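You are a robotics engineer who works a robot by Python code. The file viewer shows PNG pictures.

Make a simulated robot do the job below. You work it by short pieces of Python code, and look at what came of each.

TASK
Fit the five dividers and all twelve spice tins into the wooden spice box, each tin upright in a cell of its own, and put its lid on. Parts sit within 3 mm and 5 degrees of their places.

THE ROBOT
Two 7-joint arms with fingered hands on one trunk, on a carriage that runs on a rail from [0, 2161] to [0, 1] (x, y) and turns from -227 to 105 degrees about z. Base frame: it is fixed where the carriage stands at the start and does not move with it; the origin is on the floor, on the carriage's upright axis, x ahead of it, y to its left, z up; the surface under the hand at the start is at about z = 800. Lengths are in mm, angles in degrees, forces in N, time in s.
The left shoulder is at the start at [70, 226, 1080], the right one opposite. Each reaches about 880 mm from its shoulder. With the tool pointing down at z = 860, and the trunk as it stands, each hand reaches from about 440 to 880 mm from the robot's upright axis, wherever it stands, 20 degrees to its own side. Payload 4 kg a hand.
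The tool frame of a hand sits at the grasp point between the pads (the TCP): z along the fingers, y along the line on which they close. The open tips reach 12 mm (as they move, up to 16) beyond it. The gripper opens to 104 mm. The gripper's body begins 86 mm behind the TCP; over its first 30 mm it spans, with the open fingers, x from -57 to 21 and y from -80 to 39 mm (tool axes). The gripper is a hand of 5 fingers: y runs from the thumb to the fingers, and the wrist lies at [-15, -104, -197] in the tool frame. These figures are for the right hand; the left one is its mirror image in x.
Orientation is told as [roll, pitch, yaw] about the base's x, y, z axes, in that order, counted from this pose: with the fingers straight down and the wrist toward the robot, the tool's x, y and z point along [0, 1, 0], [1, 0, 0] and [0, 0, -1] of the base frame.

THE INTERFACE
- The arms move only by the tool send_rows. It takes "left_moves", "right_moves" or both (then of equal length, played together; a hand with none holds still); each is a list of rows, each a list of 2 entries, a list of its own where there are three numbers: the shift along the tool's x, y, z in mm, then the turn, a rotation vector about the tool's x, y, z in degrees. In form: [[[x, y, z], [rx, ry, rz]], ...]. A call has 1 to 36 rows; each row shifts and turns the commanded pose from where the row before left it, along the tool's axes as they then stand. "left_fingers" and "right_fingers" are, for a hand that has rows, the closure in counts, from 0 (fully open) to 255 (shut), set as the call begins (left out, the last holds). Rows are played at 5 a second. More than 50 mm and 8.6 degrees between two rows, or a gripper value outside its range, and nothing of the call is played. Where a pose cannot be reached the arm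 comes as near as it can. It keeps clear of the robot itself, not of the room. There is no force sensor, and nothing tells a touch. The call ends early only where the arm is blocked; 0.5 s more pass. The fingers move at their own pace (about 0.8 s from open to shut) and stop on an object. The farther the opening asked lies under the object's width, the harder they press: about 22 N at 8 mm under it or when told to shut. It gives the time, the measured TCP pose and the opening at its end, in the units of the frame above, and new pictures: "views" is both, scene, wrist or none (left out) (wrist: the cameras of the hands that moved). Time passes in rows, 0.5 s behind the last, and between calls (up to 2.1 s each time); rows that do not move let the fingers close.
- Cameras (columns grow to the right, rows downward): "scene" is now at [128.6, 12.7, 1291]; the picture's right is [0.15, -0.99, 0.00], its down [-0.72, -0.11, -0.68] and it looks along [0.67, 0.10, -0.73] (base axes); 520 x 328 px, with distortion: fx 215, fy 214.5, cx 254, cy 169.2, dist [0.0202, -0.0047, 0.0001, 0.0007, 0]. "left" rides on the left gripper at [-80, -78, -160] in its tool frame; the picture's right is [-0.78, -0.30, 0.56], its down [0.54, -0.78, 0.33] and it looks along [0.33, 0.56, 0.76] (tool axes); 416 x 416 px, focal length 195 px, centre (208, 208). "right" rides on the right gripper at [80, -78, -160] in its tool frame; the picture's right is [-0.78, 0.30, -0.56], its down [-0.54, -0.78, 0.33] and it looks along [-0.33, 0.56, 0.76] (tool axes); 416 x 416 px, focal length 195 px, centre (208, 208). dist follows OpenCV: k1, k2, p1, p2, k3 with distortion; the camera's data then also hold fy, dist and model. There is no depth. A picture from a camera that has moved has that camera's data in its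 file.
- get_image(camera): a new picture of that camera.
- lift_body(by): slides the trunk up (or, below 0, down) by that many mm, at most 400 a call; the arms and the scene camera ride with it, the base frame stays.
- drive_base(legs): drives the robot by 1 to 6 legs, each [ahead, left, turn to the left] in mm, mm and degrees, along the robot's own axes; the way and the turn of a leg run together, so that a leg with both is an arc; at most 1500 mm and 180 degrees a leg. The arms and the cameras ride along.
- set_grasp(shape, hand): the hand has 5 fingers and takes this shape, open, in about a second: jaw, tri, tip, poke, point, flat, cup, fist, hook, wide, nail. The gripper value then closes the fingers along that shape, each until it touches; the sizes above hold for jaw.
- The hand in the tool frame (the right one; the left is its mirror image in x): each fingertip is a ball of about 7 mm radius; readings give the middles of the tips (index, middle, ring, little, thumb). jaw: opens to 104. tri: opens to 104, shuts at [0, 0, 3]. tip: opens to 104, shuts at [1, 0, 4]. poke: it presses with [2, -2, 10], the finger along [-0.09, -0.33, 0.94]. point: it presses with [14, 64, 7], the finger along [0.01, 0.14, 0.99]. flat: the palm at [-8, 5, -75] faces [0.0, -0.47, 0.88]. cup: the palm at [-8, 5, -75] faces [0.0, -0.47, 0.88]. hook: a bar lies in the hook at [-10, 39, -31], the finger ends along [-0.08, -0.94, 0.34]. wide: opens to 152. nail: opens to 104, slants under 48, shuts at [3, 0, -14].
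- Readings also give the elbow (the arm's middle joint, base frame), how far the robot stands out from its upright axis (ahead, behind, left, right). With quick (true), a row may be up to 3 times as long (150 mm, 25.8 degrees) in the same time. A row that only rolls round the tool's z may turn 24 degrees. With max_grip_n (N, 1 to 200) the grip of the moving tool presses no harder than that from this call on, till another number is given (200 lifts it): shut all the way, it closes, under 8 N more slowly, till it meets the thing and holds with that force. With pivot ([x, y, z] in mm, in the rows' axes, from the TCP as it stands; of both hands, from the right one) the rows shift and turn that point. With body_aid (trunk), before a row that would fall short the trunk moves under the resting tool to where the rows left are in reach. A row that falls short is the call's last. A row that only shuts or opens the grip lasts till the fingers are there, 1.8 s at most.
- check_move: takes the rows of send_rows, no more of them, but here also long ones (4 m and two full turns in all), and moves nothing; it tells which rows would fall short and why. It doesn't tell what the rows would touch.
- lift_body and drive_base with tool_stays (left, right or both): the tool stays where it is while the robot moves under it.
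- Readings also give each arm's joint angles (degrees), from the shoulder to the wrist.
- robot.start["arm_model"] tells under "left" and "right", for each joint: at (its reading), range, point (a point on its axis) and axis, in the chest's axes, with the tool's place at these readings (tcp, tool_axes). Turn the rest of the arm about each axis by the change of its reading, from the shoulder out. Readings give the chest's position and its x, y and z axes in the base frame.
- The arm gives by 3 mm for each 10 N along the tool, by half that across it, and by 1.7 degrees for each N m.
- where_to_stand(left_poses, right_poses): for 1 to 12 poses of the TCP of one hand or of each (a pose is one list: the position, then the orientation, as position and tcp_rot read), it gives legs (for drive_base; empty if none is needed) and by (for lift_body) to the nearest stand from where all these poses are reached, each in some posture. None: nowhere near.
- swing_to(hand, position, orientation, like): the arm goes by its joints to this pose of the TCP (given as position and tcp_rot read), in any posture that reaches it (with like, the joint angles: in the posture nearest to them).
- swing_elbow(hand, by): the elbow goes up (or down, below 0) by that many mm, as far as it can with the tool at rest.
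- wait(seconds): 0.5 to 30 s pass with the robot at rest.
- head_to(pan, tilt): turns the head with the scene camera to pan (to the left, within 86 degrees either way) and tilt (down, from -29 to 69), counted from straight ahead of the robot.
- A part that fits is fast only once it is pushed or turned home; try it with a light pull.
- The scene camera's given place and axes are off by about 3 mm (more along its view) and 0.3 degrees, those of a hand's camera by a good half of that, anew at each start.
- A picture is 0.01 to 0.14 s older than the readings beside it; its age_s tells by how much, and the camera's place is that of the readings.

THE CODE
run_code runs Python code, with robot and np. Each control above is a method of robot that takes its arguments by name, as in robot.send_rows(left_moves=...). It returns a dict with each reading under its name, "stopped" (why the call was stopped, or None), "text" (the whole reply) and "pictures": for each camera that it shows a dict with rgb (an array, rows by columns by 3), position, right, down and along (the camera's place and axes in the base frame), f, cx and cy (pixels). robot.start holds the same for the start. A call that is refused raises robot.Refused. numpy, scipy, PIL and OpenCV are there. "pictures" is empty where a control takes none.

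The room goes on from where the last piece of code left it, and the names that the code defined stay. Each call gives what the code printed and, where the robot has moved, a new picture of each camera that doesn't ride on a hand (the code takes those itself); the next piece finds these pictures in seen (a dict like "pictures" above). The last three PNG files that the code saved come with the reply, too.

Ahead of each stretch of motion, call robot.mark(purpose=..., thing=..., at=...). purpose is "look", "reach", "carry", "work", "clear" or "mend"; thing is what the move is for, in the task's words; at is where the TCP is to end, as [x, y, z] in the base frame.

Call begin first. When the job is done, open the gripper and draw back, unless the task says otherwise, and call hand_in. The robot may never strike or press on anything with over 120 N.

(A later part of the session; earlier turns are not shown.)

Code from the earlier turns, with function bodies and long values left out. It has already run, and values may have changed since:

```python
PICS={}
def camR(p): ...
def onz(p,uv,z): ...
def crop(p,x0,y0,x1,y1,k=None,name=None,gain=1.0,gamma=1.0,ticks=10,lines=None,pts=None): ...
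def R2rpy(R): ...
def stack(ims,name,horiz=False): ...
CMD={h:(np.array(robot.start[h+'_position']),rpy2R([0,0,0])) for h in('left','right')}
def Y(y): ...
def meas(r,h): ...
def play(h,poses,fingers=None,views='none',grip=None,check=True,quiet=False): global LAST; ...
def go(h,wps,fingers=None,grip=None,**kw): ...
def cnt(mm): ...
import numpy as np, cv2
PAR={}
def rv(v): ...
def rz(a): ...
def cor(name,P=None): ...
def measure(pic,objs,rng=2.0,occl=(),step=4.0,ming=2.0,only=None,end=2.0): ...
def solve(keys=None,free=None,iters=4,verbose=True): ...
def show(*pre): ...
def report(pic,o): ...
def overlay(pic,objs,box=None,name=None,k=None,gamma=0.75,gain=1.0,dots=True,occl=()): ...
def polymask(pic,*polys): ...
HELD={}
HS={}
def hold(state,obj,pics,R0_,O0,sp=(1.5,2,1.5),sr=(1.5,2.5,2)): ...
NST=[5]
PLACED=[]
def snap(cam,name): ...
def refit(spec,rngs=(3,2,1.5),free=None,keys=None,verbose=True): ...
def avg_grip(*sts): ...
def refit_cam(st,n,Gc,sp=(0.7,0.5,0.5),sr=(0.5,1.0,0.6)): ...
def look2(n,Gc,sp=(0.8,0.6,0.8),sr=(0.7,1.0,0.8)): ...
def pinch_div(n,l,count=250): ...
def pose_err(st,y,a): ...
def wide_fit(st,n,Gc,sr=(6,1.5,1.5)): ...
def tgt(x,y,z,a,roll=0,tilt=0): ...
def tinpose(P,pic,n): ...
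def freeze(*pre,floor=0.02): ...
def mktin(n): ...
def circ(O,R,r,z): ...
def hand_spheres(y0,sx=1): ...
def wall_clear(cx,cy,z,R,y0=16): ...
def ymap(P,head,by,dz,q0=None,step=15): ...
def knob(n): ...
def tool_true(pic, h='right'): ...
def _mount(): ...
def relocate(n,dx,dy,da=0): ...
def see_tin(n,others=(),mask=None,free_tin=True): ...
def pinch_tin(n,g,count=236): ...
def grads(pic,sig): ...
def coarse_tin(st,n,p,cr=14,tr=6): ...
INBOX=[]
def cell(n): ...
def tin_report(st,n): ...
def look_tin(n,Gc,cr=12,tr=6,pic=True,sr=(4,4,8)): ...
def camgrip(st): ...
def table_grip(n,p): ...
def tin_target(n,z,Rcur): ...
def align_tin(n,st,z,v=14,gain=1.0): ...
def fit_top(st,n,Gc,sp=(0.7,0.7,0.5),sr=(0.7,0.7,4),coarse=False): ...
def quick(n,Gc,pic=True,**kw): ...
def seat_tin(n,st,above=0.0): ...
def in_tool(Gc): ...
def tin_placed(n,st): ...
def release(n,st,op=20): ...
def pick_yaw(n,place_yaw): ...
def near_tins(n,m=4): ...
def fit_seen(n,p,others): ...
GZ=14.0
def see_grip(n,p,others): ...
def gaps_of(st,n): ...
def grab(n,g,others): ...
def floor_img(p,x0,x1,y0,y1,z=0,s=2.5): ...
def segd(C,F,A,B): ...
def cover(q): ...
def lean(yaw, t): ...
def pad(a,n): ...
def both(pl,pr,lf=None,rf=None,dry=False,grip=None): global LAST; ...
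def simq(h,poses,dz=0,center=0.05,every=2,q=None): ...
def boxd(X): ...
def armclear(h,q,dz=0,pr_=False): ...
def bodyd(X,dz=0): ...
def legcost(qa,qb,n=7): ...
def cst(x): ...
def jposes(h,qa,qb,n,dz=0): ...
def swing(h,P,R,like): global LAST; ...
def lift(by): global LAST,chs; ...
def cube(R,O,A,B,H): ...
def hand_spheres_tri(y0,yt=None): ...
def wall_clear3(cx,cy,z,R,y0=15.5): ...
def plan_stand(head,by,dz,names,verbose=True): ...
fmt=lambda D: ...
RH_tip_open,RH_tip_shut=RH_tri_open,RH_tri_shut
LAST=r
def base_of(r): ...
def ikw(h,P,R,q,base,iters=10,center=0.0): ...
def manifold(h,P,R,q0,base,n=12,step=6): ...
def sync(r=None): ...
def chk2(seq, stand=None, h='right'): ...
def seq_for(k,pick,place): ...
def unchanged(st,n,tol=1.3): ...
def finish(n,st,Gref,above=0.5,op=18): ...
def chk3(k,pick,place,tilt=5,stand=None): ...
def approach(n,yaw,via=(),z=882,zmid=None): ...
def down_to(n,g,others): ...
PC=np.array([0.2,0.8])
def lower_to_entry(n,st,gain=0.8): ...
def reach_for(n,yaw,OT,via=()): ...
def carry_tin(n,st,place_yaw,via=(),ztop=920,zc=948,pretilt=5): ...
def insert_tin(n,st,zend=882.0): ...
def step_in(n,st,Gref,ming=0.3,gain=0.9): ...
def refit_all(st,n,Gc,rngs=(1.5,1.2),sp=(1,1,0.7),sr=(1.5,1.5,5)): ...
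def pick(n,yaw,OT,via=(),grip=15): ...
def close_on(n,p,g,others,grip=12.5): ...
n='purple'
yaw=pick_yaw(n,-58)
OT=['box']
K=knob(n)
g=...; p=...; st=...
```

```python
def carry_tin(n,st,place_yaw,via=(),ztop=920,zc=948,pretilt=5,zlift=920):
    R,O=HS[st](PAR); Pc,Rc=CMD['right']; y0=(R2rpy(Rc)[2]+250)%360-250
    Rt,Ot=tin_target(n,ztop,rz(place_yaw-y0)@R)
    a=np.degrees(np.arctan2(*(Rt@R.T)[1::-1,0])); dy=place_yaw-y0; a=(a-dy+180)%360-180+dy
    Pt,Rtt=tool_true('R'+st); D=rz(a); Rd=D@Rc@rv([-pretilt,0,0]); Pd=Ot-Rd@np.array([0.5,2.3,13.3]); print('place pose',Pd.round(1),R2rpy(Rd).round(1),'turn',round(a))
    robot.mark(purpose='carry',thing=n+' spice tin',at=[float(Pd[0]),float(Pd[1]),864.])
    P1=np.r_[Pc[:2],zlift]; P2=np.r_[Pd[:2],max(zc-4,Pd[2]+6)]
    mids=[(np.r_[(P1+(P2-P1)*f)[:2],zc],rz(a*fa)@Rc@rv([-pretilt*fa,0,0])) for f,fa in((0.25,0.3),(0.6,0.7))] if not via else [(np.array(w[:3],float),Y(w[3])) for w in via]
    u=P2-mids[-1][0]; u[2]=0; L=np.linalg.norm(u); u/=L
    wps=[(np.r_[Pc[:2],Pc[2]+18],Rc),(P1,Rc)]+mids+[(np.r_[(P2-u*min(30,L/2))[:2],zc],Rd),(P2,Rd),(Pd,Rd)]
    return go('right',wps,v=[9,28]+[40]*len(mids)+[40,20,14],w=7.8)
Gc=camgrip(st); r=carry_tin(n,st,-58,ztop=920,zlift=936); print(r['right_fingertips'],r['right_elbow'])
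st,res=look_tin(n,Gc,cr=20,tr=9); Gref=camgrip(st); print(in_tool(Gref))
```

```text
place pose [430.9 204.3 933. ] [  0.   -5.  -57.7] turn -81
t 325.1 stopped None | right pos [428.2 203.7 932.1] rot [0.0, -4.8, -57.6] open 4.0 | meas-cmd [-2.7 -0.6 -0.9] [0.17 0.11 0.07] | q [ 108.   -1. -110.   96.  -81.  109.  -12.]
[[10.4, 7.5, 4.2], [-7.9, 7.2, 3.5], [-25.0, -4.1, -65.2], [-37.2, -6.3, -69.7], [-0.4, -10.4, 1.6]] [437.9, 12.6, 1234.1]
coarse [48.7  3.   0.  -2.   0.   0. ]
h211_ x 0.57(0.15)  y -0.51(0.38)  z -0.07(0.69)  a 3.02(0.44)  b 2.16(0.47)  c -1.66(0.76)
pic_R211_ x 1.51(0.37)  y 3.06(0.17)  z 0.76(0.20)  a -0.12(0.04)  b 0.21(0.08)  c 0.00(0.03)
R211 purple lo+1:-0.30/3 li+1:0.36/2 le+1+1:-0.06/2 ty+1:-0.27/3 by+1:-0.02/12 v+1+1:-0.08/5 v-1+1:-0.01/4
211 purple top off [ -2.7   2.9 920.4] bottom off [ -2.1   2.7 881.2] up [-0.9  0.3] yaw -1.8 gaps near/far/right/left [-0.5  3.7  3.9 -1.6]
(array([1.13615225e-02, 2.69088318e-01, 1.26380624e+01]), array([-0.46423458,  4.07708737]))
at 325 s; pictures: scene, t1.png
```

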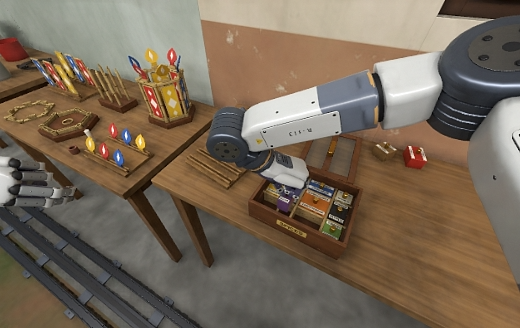

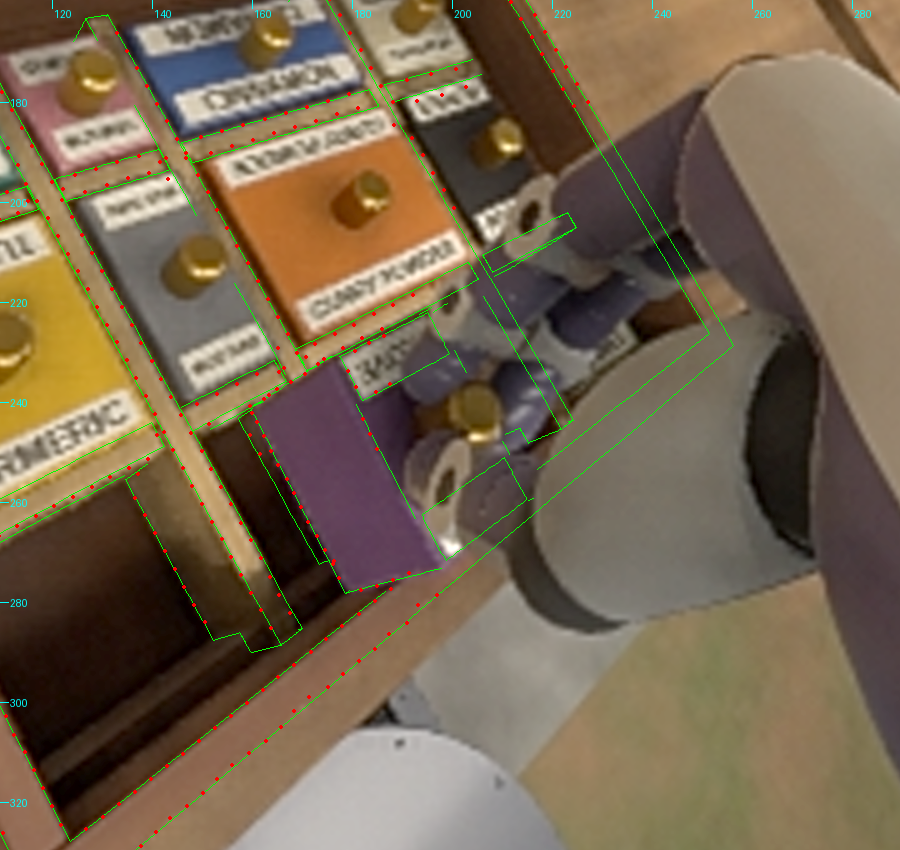

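```python
def step_in(n,st,Gref,ming=0.3,gain=0.9):
    f0=np.array(LAST['right_fingertips'])[[0,1,4]]
    r=lower_to_entry(n,st,gain); print(r['right_fingertips']); df=np.abs(np.array(r['right_fingertips'])[[0,1,4]]-f0).max()
    st=quick(n,Gref,pic=False); ok=unchanged(st,n)
    G=refit_all(st,n,camgrip(st),rngs=(1.3,1.1),sp=(0.7,0.7,0.5),sr=(0.8,0.8,4)); ok=ok and unchanged(st,n)
    g=G[0]; play_=min(g[0]+g[1],g[2]+g[3])
    if ok and (g.min()>ming or (g.min()>-1 and G[1]>850.5)) and play_>2.2 and abs(G[2])<2 and G[1]>847.8:
        e0=meas(LAST,'right')[0][2]-CMD['right'][0][2]
        st=insert_tin(n,st); print(LAST['right_fingertips']); ok=unchanged(st,n); e1=meas(LAST,'right')[0][2]-CMD['right'][0][2]
        return st,ok and gaps_of(st,n)[1]<844.6
    print('NOT INSERTED'); return st,False
st,ins=step_in(n,st,Gref); print(ins,LAST['right_elbow'])
```

```text
t 326.4 stopped None | right pos [433.  200.1 904.8] rot [-0.4, -4.3, -55.9] open 4.0 | meas-cmd [-0.6 -1.2  1.7] [ 0.08 -0.07 -0.09] | q [ 107.   -2. -114.   97.  -83.  105.  -12.]
[[10.4, 7.5, 4.2], [-7.9, 7.2, 3.5], [-25.0, -4.1, -65.2], [-37.2, -6.3, -69.7], [-0.4, -10.4, 1.6]]
pic_R212_ x 1.46(0.32)  y 1.37(0.13)  z 0.88(0.16)  a -0.23(0.04)  b 0.29(0.08)  c -0.12(0.03)
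h212_ x -0.22(0.15)  y 0.21(0.43)  z -0.16(0.46)  a -0.05(0.69)  b 0.08(0.68)  c -1.34(1.23)
R212 purple lo+1:-0.08/3 li+1:0.39/2 le+1+1:-0.01/2 ty+1:-0.12/3
212 purple top off [ 5.000e-01 -1.200e+00  8.907e+02] bottom off [ 5.000e-01 -1.400e+00  8.514e+02] up [-0.1  0.2] yaw -1.7 gaps near/far/right/left [ 2.1  1.1 -0.2  2.6]
unchanged True 10 0.1
h212_ x 0.18(0.13)  y -0.26(0.28)  z 0.06(0.41)  a 0.19(0.38)  b -0.04(0.39)  c 1.33(0.73)
R212 purple lo+1:-0.21/3 li+1:0.37/2 le+1+1:-0.06/2 ty+1:-0.31/3 by+1:-0.02/12 v+1+1:-0.48/5 v-1+1:0.02/4
212 purple top off [ 7.000e-01 -1.500e+00  8.907e+02] bottom off [ 7.000e-01 -1.500e+00  8.515e+02] up [-0.1  0. ] yaw -0.4 gaps near/far/right/left [2.7 1.2 0.2 3.3]
unchanged True 31 0.21
t 327.3 stopped None | right pos [432.5 203.1 894.7] rot [-0.5, -4.3, -55.4] open 4.0 | meas-cmd [-0.5  0.3  0.3] [0.03 0.01 0.05] | q [ 105.   -2. -113.   96.  -85.  106.  -12.]
pic_R213_ x 1.89(0.31)  y 2.66(0.12)  z 1.38(0.16)  a -0.12(0.04)  b 0.33(0.08)  c -0.10(0.03)
h213_ x -0.28(0.15)  y 0.11(0.42)  z -0.11(0.46)  a -0.04(0.69)  b 0.05(0.69)  c -0.88(1.22)
R213 purple lo+1:-0.09/3 li+1:0.53/2 le+1+1:-0.01/2 ty+1:-0.03/3
213 purple top off [6.000e-01 2.000e+00 8.818e+02] bottom off [6.000e-01 2.000e+00 8.425e+02] up [-0.  0.] yaw -0.7 gaps near/far/right/left [ 2.4  1.2  3.6 -0.4]
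[[10.4, 7.5, 4.2], [-7.9, 7.2, 3.5], [-25.0, -4.1, -65.2], [-37.2, -6.3, -69.7], [-0.4, -10.4, 1.6]]
unchanged True 10 0.08
True [440.4, 13.1, 1212.2]
at 327 s; pictures: scene, a.png, t0.png
```

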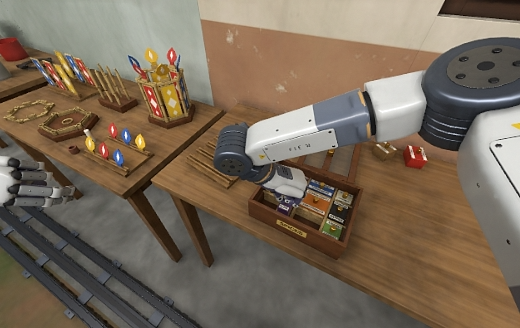

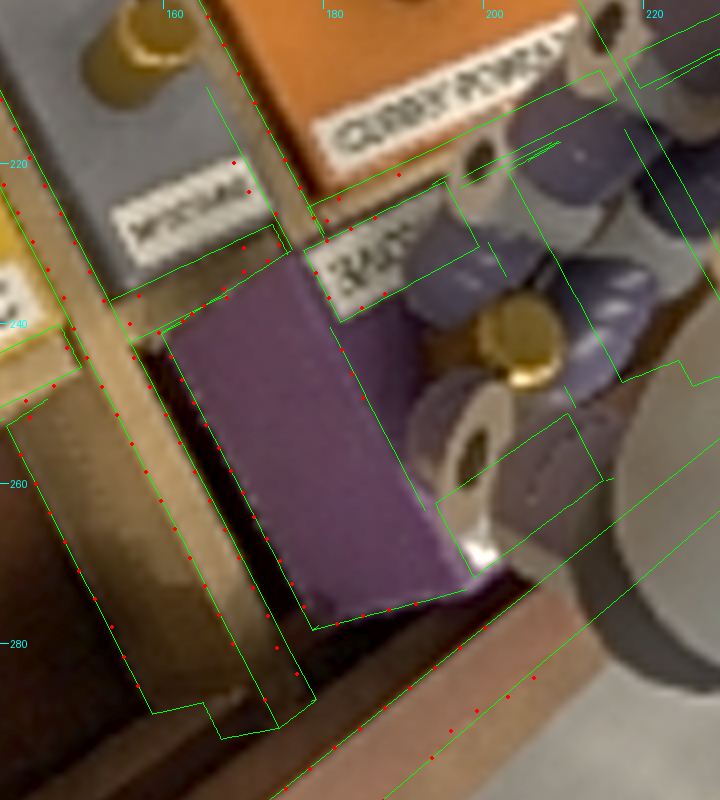

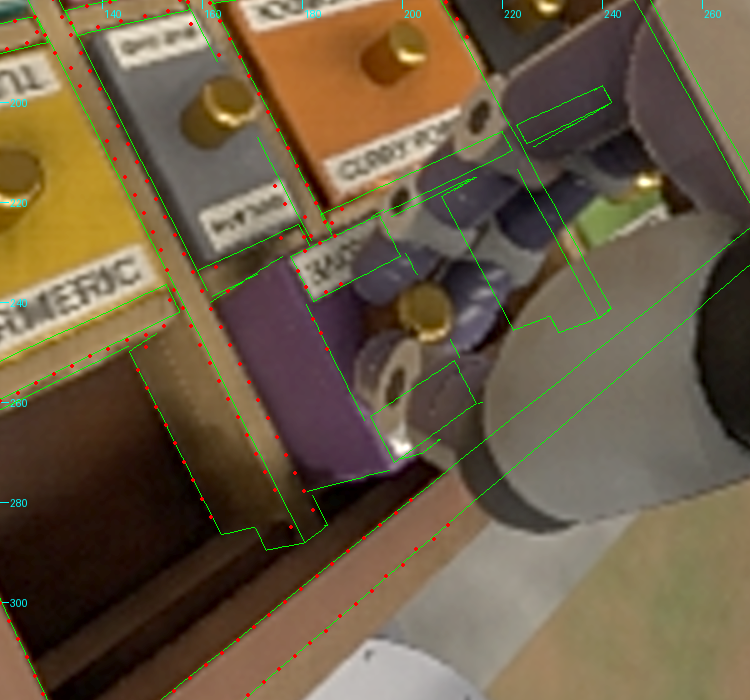

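```python
st,done=finish(n,st,Gref,above=0.5,op=17)
snap('scene','S214'); overlay('S214',['red','brown'],box=(360,130,440,180),k=12,name='b.png')
for k,a,b in[('red',-15,62),('red',8,-95),('red',0,-103)]: print(k,a,b,chk3(k,a,b,6))
```

```text
t 328.8 stopped None | right pos [431.  200.8 864.4] rot [-0.5, -4.3, -55.5] open 4.0 | meas-cmd [-1.5 -0.6  1.2] [ 0.03  0.01 -0.05] | q [ 100.   -2. -115.   96.  -89.  105.  -11.]
[[10.4, 7.5, 4.2], [-7.9, 7.2, 3.5], [-25.0, -4.1, -65.2], [-37.2, -6.3, -69.7], [-0.4, -10.4, 1.6]]
pic_R214_ x 1.22(0.24)  y 2.27(0.09)  z 1.49(0.14)  a -0.11(0.03)  b 0.40(0.07)  c -0.07(0.03)
h214_ x -0.01(0.15)  y 0.26(0.46)  z -0.16(0.46)  a -0.08(0.70)  b -0.01(0.68)  c -3.08(1.27)
R214 purple lo+1:-0.21/3 li+1:0.25/2 le+1+1:-0.08/2 ty+1:-0.91/3
214 purple top off [-8.000e-01 -3.000e-01  8.518e+02] bottom off [-7.000e-01 -4.000e-01  8.126e+02] up [-0.1  0.2] yaw -2.9 gaps near/far/right/left [0.6 2.  0.3 1.1]
unchanged True 10 0.3
t 330.4 stopped None | right pos [430.5 201.8 863.2] rot [-0.4, -4.3, -55.4] open 17.7 | meas-cmd [-2.   0.4 -0. ] [ 0.08 -0.07  0.06] | q [ 100.   -2. -115.   96.  -89.  105.  -11.]
[[7.4, 12.1, 3.6], [-8.9, 10.4, 1.1], [-25.0, -6.9, -58.0], [-36.6, -7.5, -64.0], [1.0, -9.0, 1.0]]
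red -15 62 ok
red 8 -95 ok
red 0 -103 ok
at 330 s; pictures: scene, t1.png, a.png, b.png
```

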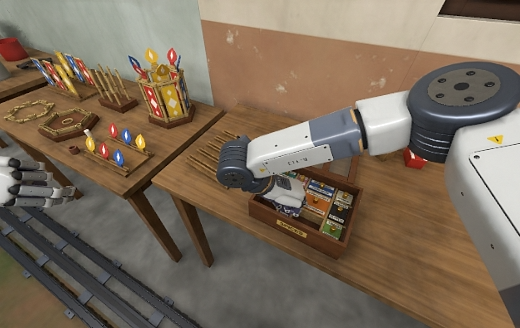

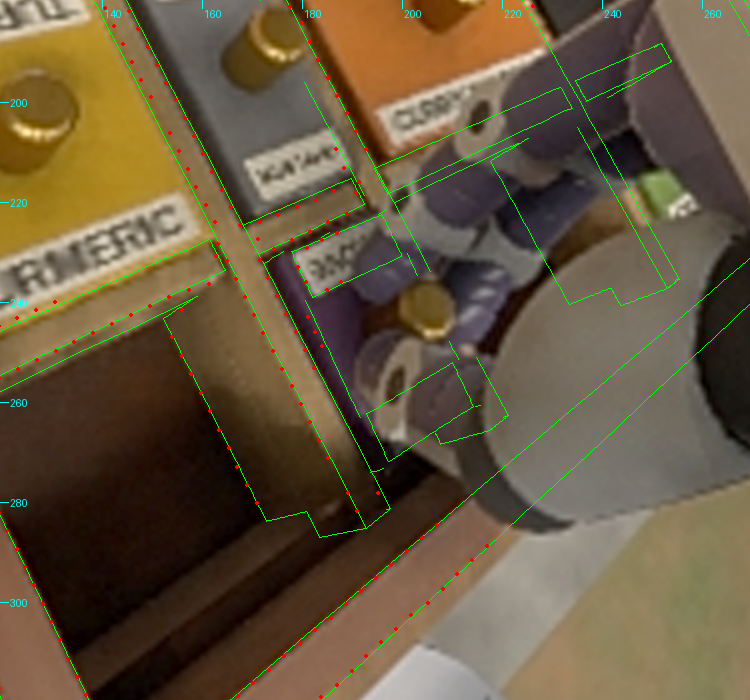

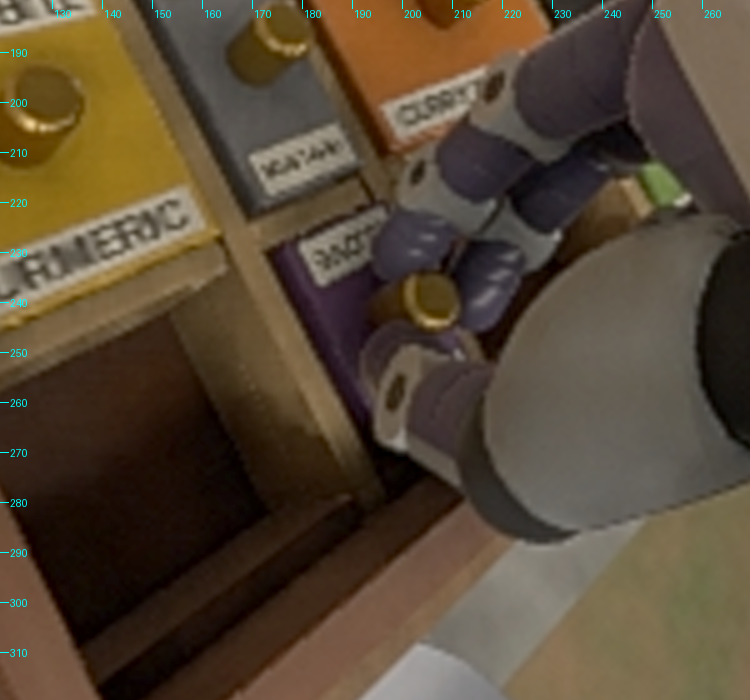

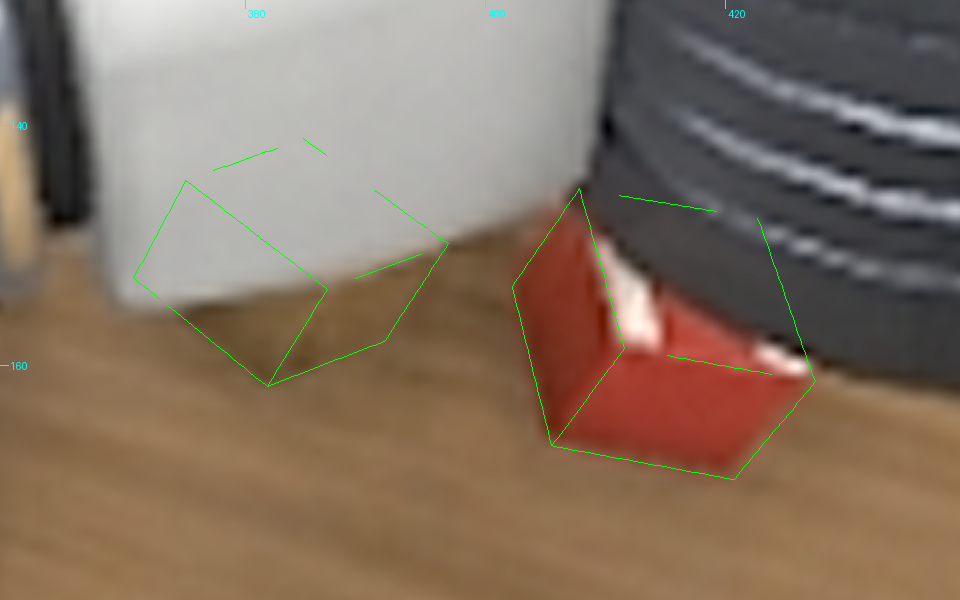

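```python
Pc,Rc=CMD['right']
r=go('right',[(Pc+[0,0,7],Rc)],v=5); print(r['right_fingertips'])
NST[0]+=1; p='R%d'%NST[0]; snap('right',p); crop(PICS[p],120,180,270,320,k=5,name='a.png',gamma=0.7)
```

```text
t 331.5 stopped None | right pos [431.8 201.4 869.5] rot [-0.4, -4.3, -55.4] open 16.9 | meas-cmd [-0.7 -0.  -0.7] [ 0.08 -0.07  0.06] | q [ 101.   -2. -114.   96.  -88.  106.  -11.]
[[8.1, 15.7, 3.9], [-8.9, 15.6, 3.9], [-24.7, -6.1, -55.8], [-36.0, -9.0, -63.2], [0.2, -17.1, 2.9]]
at 332 s; pictures: scene, a.png
```

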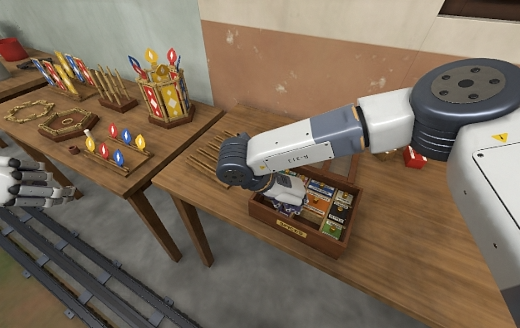

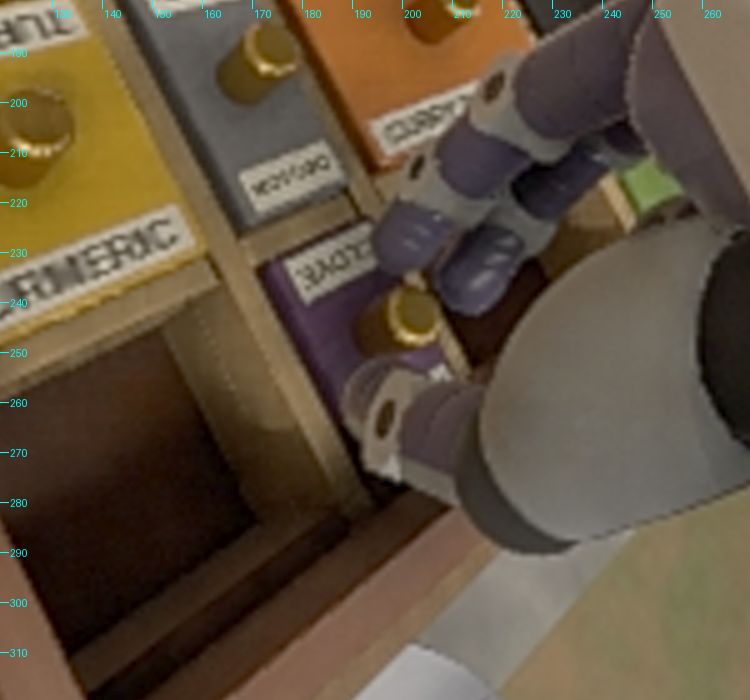

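```python
n='red'; relocate('red',1.0,0.5,0); yaw=pick_yaw(n,62); print(yaw); OT=['brown','lid']; GZ=14.3
st,p,g=pick(n,yaw,OT,grip=13)
```

```text
-14.738473123710918
t 335.4 stopped None | right pos [ 863.9 -103.1  883.7] rot [0.2, -0.3, -14.3] open 17.3 | meas-cmd [-0.3  0.7  1.7] [ 0.12 -0.34  0.44] | q [  96.   38. -117.   48. -101.   50. -125.]
R217 knob base in tool [-1.04  0.19 45.49]
red_ x 864.00(0.18)  y -103.41(0.15)  a -78.63(0.22)  A 46.50(0.22)  B 70.70(0.44)
pic_R217_ x 1.04(0.25)  y 0.62(0.23)  z 1.04(0.25)  a 0.03(0.06)  b -0.15(0.07)  c -0.05(0.07)
R217 red lo+1:-0.25/5 li+1:0.14/4 ty+1:0.04/3 lo-1:0.32/14 li-1:-0.23/14 le-1+1:0.34/1 le-1-1:-0.07/1 bx-1:-0.25/13 v-1+1:0.10/2
t 336.6 stopped None | right pos [ 862.4 -104.5  852.3] rot [0.2, -0.3, -14.4] open 26.1 | meas-cmd [-0.9  0.3  1.2] [ 0.12 -0.34  0.34] | q [  92.   37. -118.   46. -102.   47. -123.]
R218 knob base in tool [-0.87  0.55 12.88]
red_ x 864.16(0.22)  y -103.20(0.14)  a -78.44(0.25)  A 46.50(0.22)  B 70.70(0.44)
pic_R218_ x 0.07(0.22)  y 0.92(0.22)  z 0.42(0.23)  a 0.01(0.07)  b -0.05(0.07)  c -0.02(0.07)
R218 red lo+1:-0.12/1 li+1:-0.28/1 ty+1:-0.07/1 lo-1:0.22/16 li-1:-0.25/9 le-1+1:0.35/1 le-1-1:-0.79/1 bx-1:-0.24/14 v-1+1:-0.00/3
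there True 47
t 337.9 stopped None | right pos [ 861.5 -105.7  852.9] rot [0.2, -0.3, -14.4] open 5.8 | meas-cmd [-1.4  0.1  0.8] [ 0.12 -0.34  0.34] | q [  92.   37. -118.   47. -102.   47. -123.]
[[8.9, 11.0, 4.3], [-9.6, 6.7, 3.8], [-24.9, -7.4, -55.2], [-36.2, -8.0, -61.5], [0.4, -12.8, 2.8]]
h219_ x 0.29(0.13)  y -0.61(0.10)  z -0.23(0.25)  a 0.60(0.28)  b 0.57(0.26)  c -0.01(0.17)
in tool [array([ 0.4,  1.1, 13.7]), array([-0.3, -0. ])]
at 338 s; pictures: scene, c.png, b.png, a.png
```

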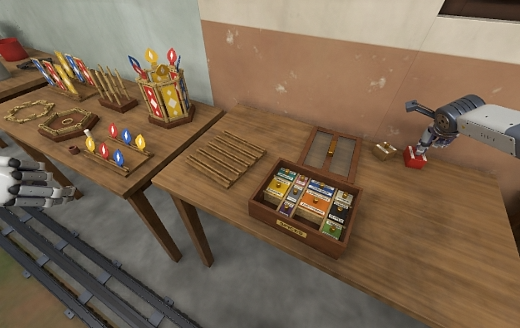

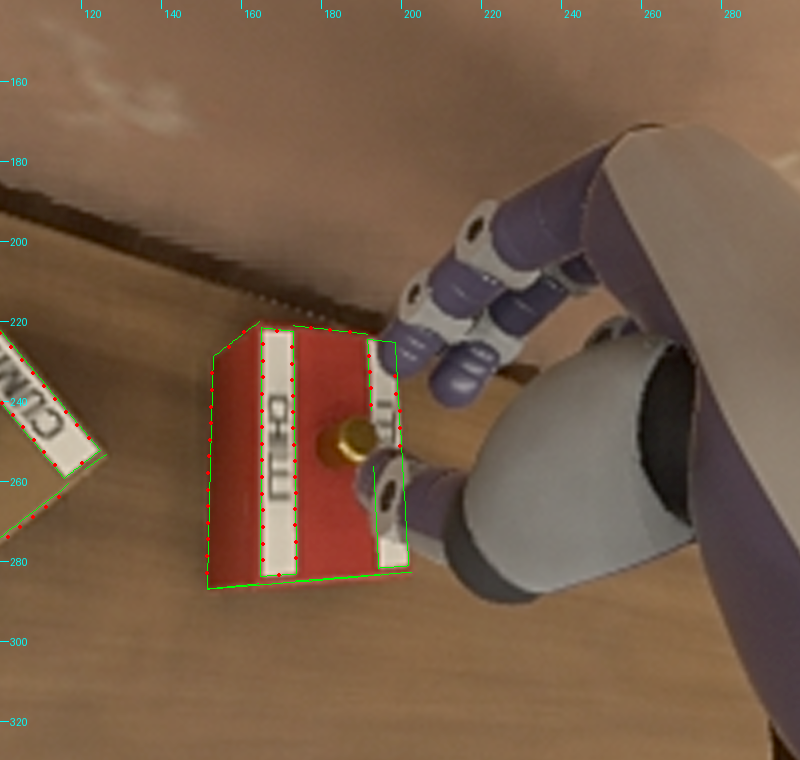

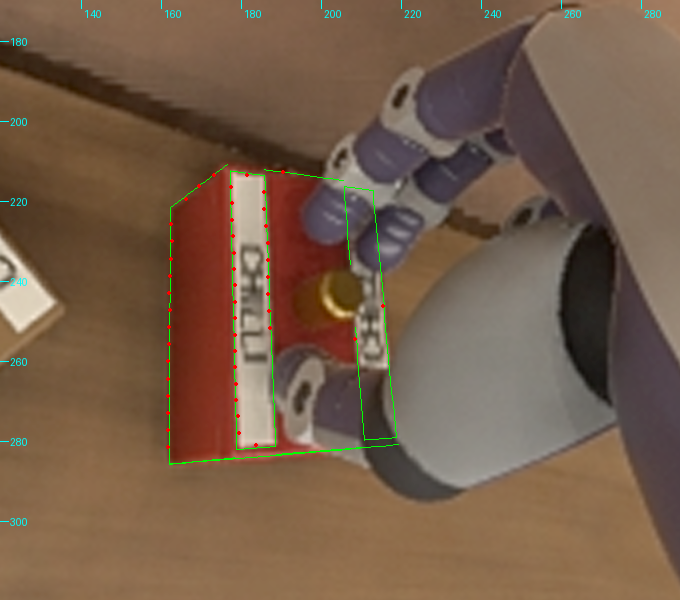

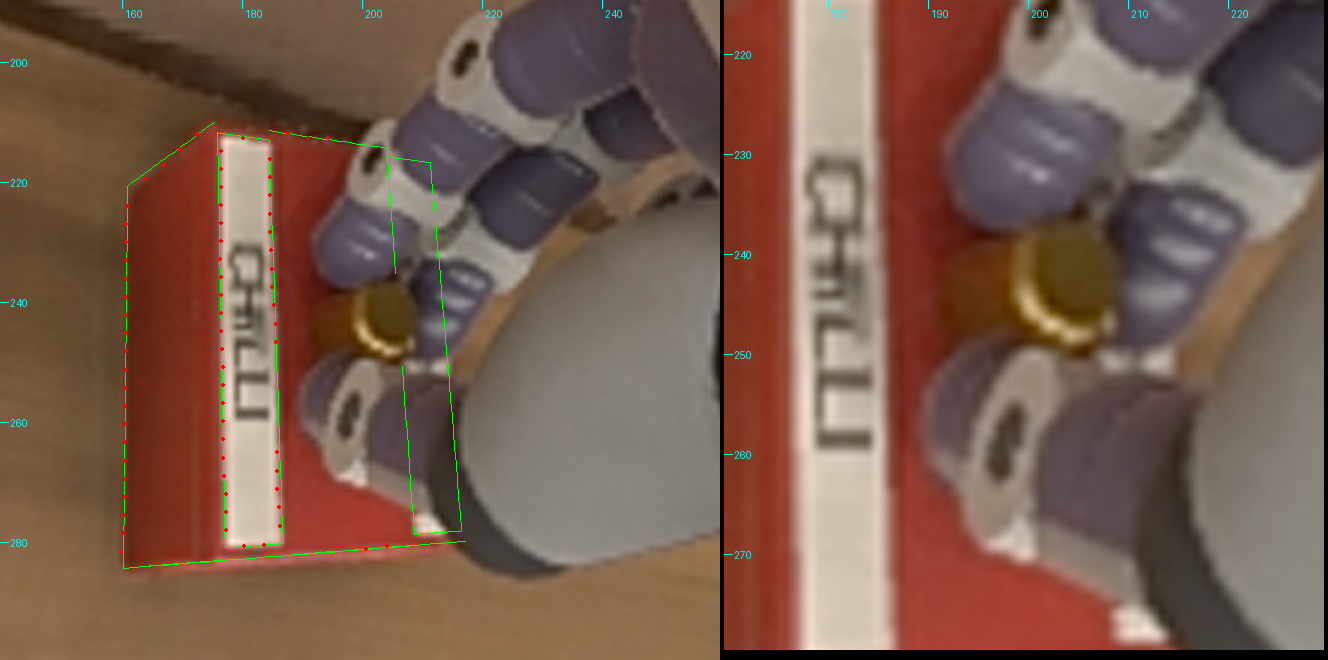

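```python
Gc=camgrip(st); Pc,Rc=CMD['right']
robot.mark(purpose='carry',thing='red spice tin',at=[431.,141.,864.])
r=play('right',[(Pc+[0,0,h],Rc) for h in(0,0,0.5,2,5,9,13)]); print(r['right_fingertips'])
def see_held(n,Gc,others):
    NST[0]+=1; st=str(NST[0]); p='R'+st; snap('right',p); polymask(p,*RH_tip_shut)
    for o in PLACED+INBOX: HELD[(p,o)]=HS['in'+o]
    refit({p:others},rngs=(2.5,1.3),keys=[(p,o) for o in others],free=lambda k:k.startswith('pic_'+p+'_'),verbose=False)
    q=cor(p);C=camR(q); hold(st,n,[p],C.T@Gc[0],q['position']+C.T@Gc[1],sp=(1.5,1.5,1.5),sr=(4,4,8)); print(coarse_tin(st,n,p,12,6))
    for rng in(2.5,1.8,1.3):
        measure(p,[n],rng=rng,ming=1.5,step=3,end=1.5); solve(keys=[(p,n)],free=lambda k:k.startswith('h'+st+'_'),verbose=False)
    show('h'+st+'_'); report(p,n); print('top',HS[st](PAR)[1].round(1),'in tool',[x.round(1) for x in in_tool(camgrip(st))])
    stack([overlay(p,[n],box=(140,190,260,300),k=6),crop(PICS[p],170,215,230,280,k=10,gamma=0.7)],'a.png',True); return st
st=see_held(n,Gc,OT)
```

```text
t 339.9 stopped None | right pos [ 861.5 -105.4  866.8] rot [0.2, -0.3, -14.4] open 2.4 | meas-cmd [-1.4  0.4  1.7] [ 0.12 -0.34  0.34] | q [  94.   38. -117.   48. -102.   49. -124.]
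[[9.8, 9.7, 4.1], [-9.4, 3.0, 3.5], [-24.4, -4.3, -65.9], [-36.8, -4.8, -71.1], [-1.3, -9.7, 2.1]]
[98.8 -3.  -3.   4.   0.  -1.5]
h220_ x 1.42(0.43)  y 1.66(0.17)  z -0.85(0.85)  a -4.30(0.74)  b -0.06(0.34)  c 4.14(0.38)
R220 red ty+1:-0.36/3 lo-1:0.14/21 li-1:-0.20/12 le-1+1:0.27/1 le-1-1:-0.01/2 bx-1:0.07/19 v-1+1:0.04/5
top [ 865.5 -103.9  852.1] in tool [array([-0.1,  3.2, 14.5]), array([1.8, 3.8])]
at 340 s; pictures: scene, a.png
```

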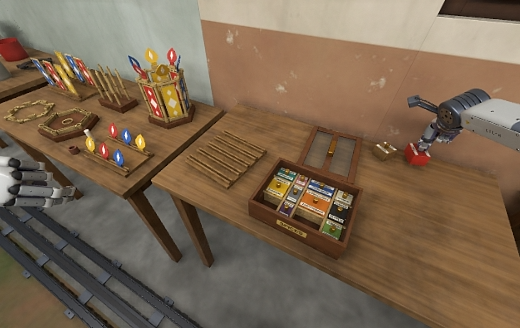

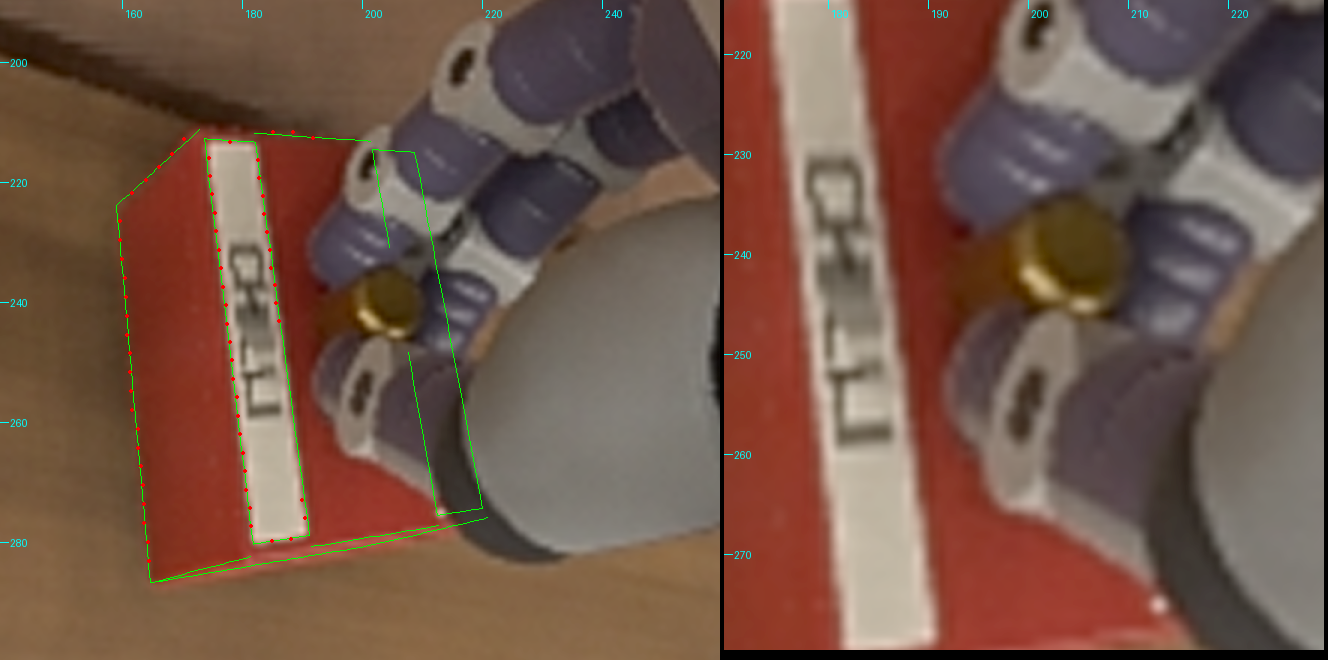

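```python
Gc=camgrip(st); r=carry_tin(n,st,58,ztop=921,pretilt=4.5); print(r['right_fingertips'],r['right_elbow'])
st,res=look_tin(n,Gc,cr=20,tr=6); Gref=camgrip(st); print(in_tool(Gref))
```

```text
place pose [430.2 139.3 934.1] [-0.  -4.5 58. ] turn 73
t 343.9 stopped None | right pos [428.8 140.3 933.7] rot [0.0, -4.7, 58.4] open 0.0 | meas-cmd [-1.4  1.  -0.4] [ 0.17 -0.11  0.35] | q [ 110.   48. -115.  136. -127.   49. -114.]
[[10.2, 10.0, 4.0], [-8.8, 2.2, 4.5], [-24.4, -4.3, -65.9], [-36.8, -4.8, -71.1], [-0.1, -7.9, 3.1]] [438.3, -272.7, 1215.5]
coarse [105.1   0.    0.    4.    0.    0. ]
h221_ x -0.95(0.20)  y 0.28(0.10)  z 1.10(0.37)  a 0.03(0.44)  b 0.70(0.25)  c 4.10(0.29)
pic_R221_ x -1.77(0.21)  y -0.49(0.35)  z 1.24(0.26)  a -0.08(0.06)  b -0.09(0.06)  c -0.08(0.04)
R221 red ty+1:-0.05/4 lo-1:0.15/22 li-1:-0.26/11 le-1+1:-0.04/1 le-1-1:-1.18/2 ty-1:0.04/3 bx-1:0.03/20 v-1+1:-0.02/5 v-1-1:0.12/5
221 red top off [ -1.9   2.1 920.4] bottom off [ -1.2   2.1 881.1] up [-1.1 -0. ] yaw 4.3 gaps near/far/right/left [-1.8  0.6  2.4 -1.8]
(array([ 0.89716662,  3.0103004 , 13.45524879]), array([1.15220991, 4.10140673]))
at 344 s; pictures: scene, t2.png
```

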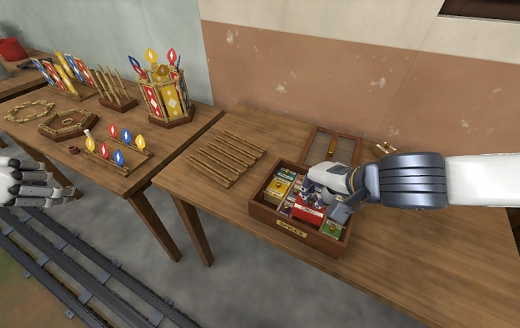

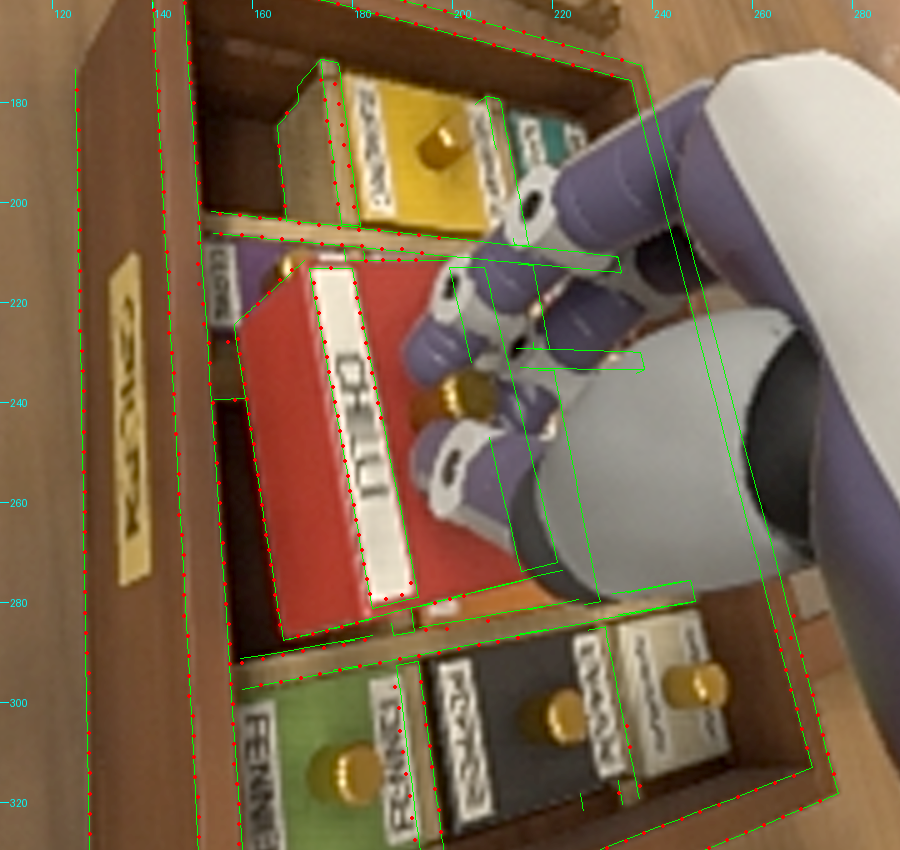

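```python
st,ins=step_in(n,st,Gref); print(ins,LAST['right_elbow'])
```

```text
t 345.4 stopped None | right pos [428.6 137.1 905. ] rot [1.0, -4.1, 53.8] open 0.0 | meas-cmd [-3.3  0.   0.8] [0.17 0.1  0.16] | q [ 105.   47. -115.  136. -134.   52. -107.]
[[10.2, 10.0, 4.0], [-9.3, 1.9, 2.5], [-24.4, -4.3, -65.9], [-36.8, -4.8, -71.1], [-0.1, -7.9, 3.1]]
pic_R222_ x -1.08(0.19)  y -0.39(0.34)  z 0.10(0.21)  a -0.04(0.06)  b -0.12(0.05)  c -0.16(0.04)
h222_ x -0.02(0.24)  y 0.05(0.16)  z -0.00(0.39)  a 0.29(0.59)  b 0.48(0.63)  c 0.07(0.39)
R222 red ty+1:-0.14/4 lo-1:0.13/22 li-1:-0.19/11 le-1+1:0.12/1 le-1-1:-1.38/2 ty-1:0.65/3
222 red top off [-1.700e+00 -7.000e-01  8.915e+02] bottom off [-2.000e+00 -6.000e-01  8.522e+02] up [ 0.5 -0.2] yaw -0.1 gaps near/far/right/left [-0.1  4.   1.3  2.5]
unchanged True 43 0.16
h222_ x 0.12(0.21)  y 0.19(0.11)  z -0.23(0.34)  a -0.32(0.51)  b 0.09(0.57)  c -0.26(0.35)
R222 red ty+1:-0.11/4 lo-1:0.11/22 li-1:-0.20/11 le-1+1:0.21/1 le-1-1:-1.07/2 ty-1:0.32/3 v-1+1:0.11/4 v-1-1:-0.04/4
222 red top off [-1.600e+00 -5.000e-01  8.913e+02] bottom off [-2.00e+00 -6.00e-01  8.52e+02] up [0.6 0.1] yaw -0.4 gaps near/far/right/left [-0.2  3.7  1.2  2.4]
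unchanged True 51 0.17
t 346.3 stopped None | right pos [432.  138.9 896.3] rot [1.0, -4.0, 53.8] open 0.0 | meas-cmd [-1.8  1.2  1.4] [ 0.09  0.16 -0.23] | q [ 103.   47. -116.  136. -136.   52. -107.]
pic_R223_ x -1.47(0.17)  y -0.81(0.31)  z -0.14(0.19)  a -0.09(0.06)  b -0.05(0.05)  c -0.16(0.04)
h223_ x -0.13(0.24)  y -0.11(0.14)  z 0.05(0.37)  a 0.34(0.57)  b 0.53(0.62)  c 0.69(0.38)
R223 red ty+1:-0.20/4 lo-1:0.12/22 li-1:-0.18/11 le-1+1:0.09/1 le-1-1:-1.26/2 ty-1:0.21/2
223 red top off [8.000e-01 2.000e-01 8.819e+02] bottom off [-0.000e+00  4.000e-01  8.427e+02] up [ 1.2 -0.3] yaw 0.3 gaps near/far/right/left [1.8 1.9 2.2 1.4]
[[10.2, 10.0, 4.0], [-9.3, 1.9, 2.5], [-24.4, -4.3, -65.9], [-36.8, -4.8, -71.1], [-0.1, -7.9, 3.1]]
unchanged True 42 0.17
True [446.5, -264.6, 1182.6]
at 346 s; pictures: scene, a.png, t1.png
```

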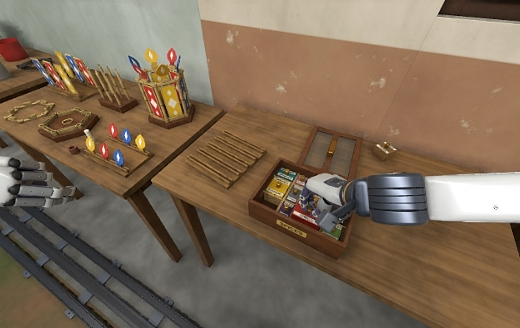

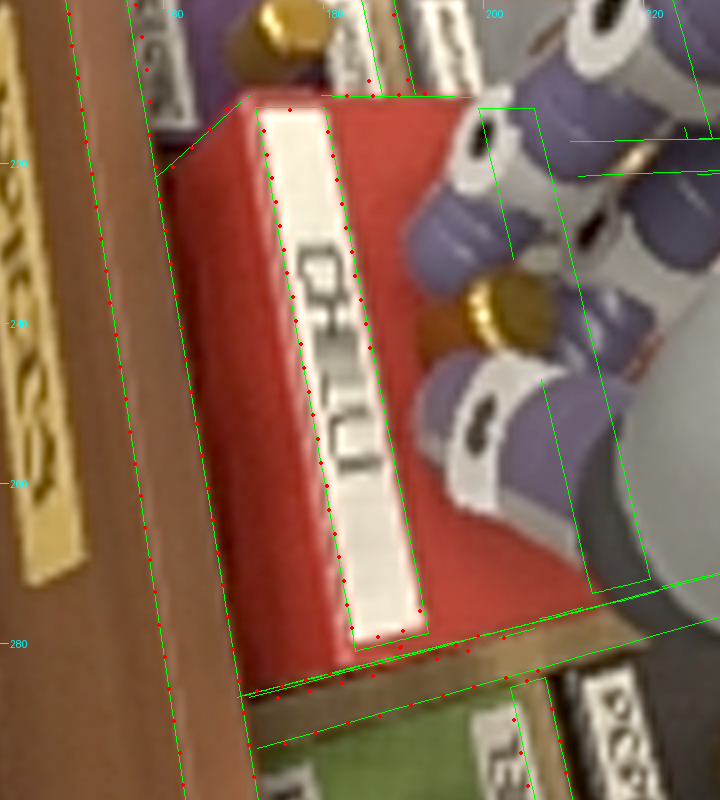

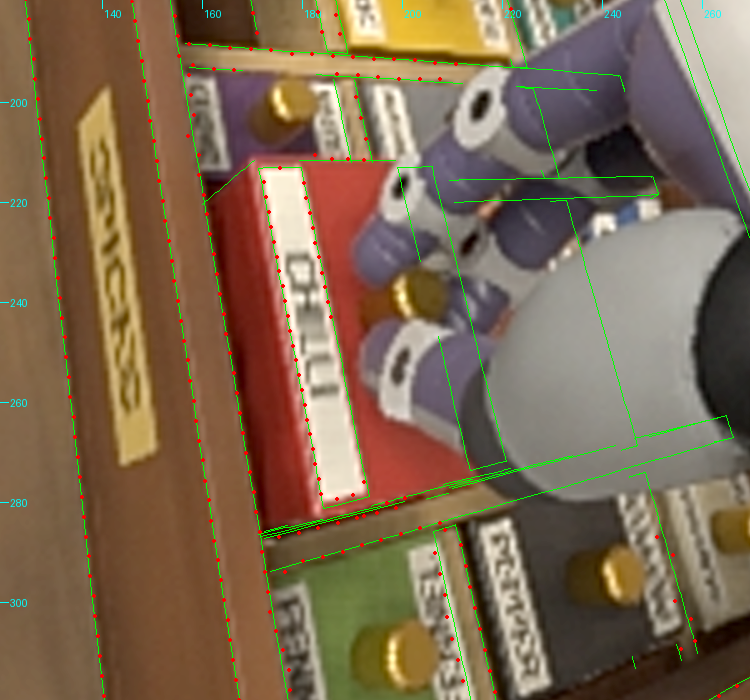

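```python
st,done=finish(n,st,Gref,above=1.5,op=17)
BASE=base_of(LAST); print(BASE)
for stand in[(36,66,1132),(40,66,1132),(44,66,1132)]:
    print(stand)
    for k,a,b in[('brown',-86,-50),('brown',-78,-42)]: print('  ',k,a,b,chk2([(600,50,930,0),(760,-30,925,-60)]+seq_for(k,a,b),stand)[:90])
    print('   lid',chk2([(600,50,930,0),(769,159,880,-86),(769,159,825,-86),(769,159,930,-86),(630,160,935,-44),(488,166,925,-2),(488,166,890,-2)],stand)[:90])
    print('   lid2',chk2([(600,50,930,0),(769,159,880,-86),(769,159,825,-86),(769,159,930,-86),(630,160,935,-134),(488,166,925,-182),(488,166,890,-182)],stand)[:90])
```

```text
t 347.6 stopped None | right pos [433.2 138.1 864.5] rot [1.0, -4.1, 53.8] open 0.0 | meas-cmd [-0.1  0.5 -0. ] [ 0.17  0.1  -0.23] | q [  99.   46. -118.  134. -143.   51. -104.]
[[10.2, 10.0, 4.0], [-9.4, 2.7, 3.7], [-24.4, -4.3, -65.9], [-36.8, -4.8, -71.1], [-0.1, -7.9, 3.1]]
pic_R224_ x -1.59(0.14)  y 0.11(0.26)  z 0.97(0.16)  a -0.19(0.05)  b -0.04(0.04)  c -0.16(0.04)
h224_ x -0.36(0.28)  y 0.22(0.15)  z 0.17(0.40)  a 0.25(0.58)  b 0.03(0.69)  c 0.16(0.48)
R224 red ty+1:-0.20/4 li-1:-0.01/12 le-1-1:-1.07/1 ty-1:0.14/2
224 red top off [ 7.000e-01 -2.000e-01  8.515e+02] bottom off [ 6.000e-01 -0.000e+00  8.122e+02] up [ 0.1 -0.2] yaw -0.1 gaps near/far/right/left [2.6 1.3 1.9 1.9]
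unchanged True 19 0.08
t 349.2 stopped None | right pos [432.4 138.3 865.5] rot [1.0, -4.0, 53.8] open 21.2 | meas-cmd [-0.9  0.7  1. ] [ 0.09  0.16 -0.23] | q [  99.   46. -118.  134. -143.   51. -104.]
[[9.1, 16.1, 4.3], [-8.2, 15.9, 3.1], [-25.2, -6.2, -56.8], [-35.7, -8.2, -61.9], [-0.1, -18.8, 2.6]]
(array([-9.0000e-01,  6.6100e+01,  1.1358e+03]), np.float64(19.44607375824502))
(36, 66, 1132)
   brown -86 -50 ok
   brown -78 -42 ok
   lid ok
   lid2 ok
(40, 66, 1132)
   brown -86 -50 ok
   brown -78 -42 ok
   lid ok
   lid2 ok
(44, 66, 1132)
   brown -86 -50 ok
   brown -78 -42 ok
   lid ok
   lid2 ok
at 349 s; pictures: scene, t2.png, a.png
```

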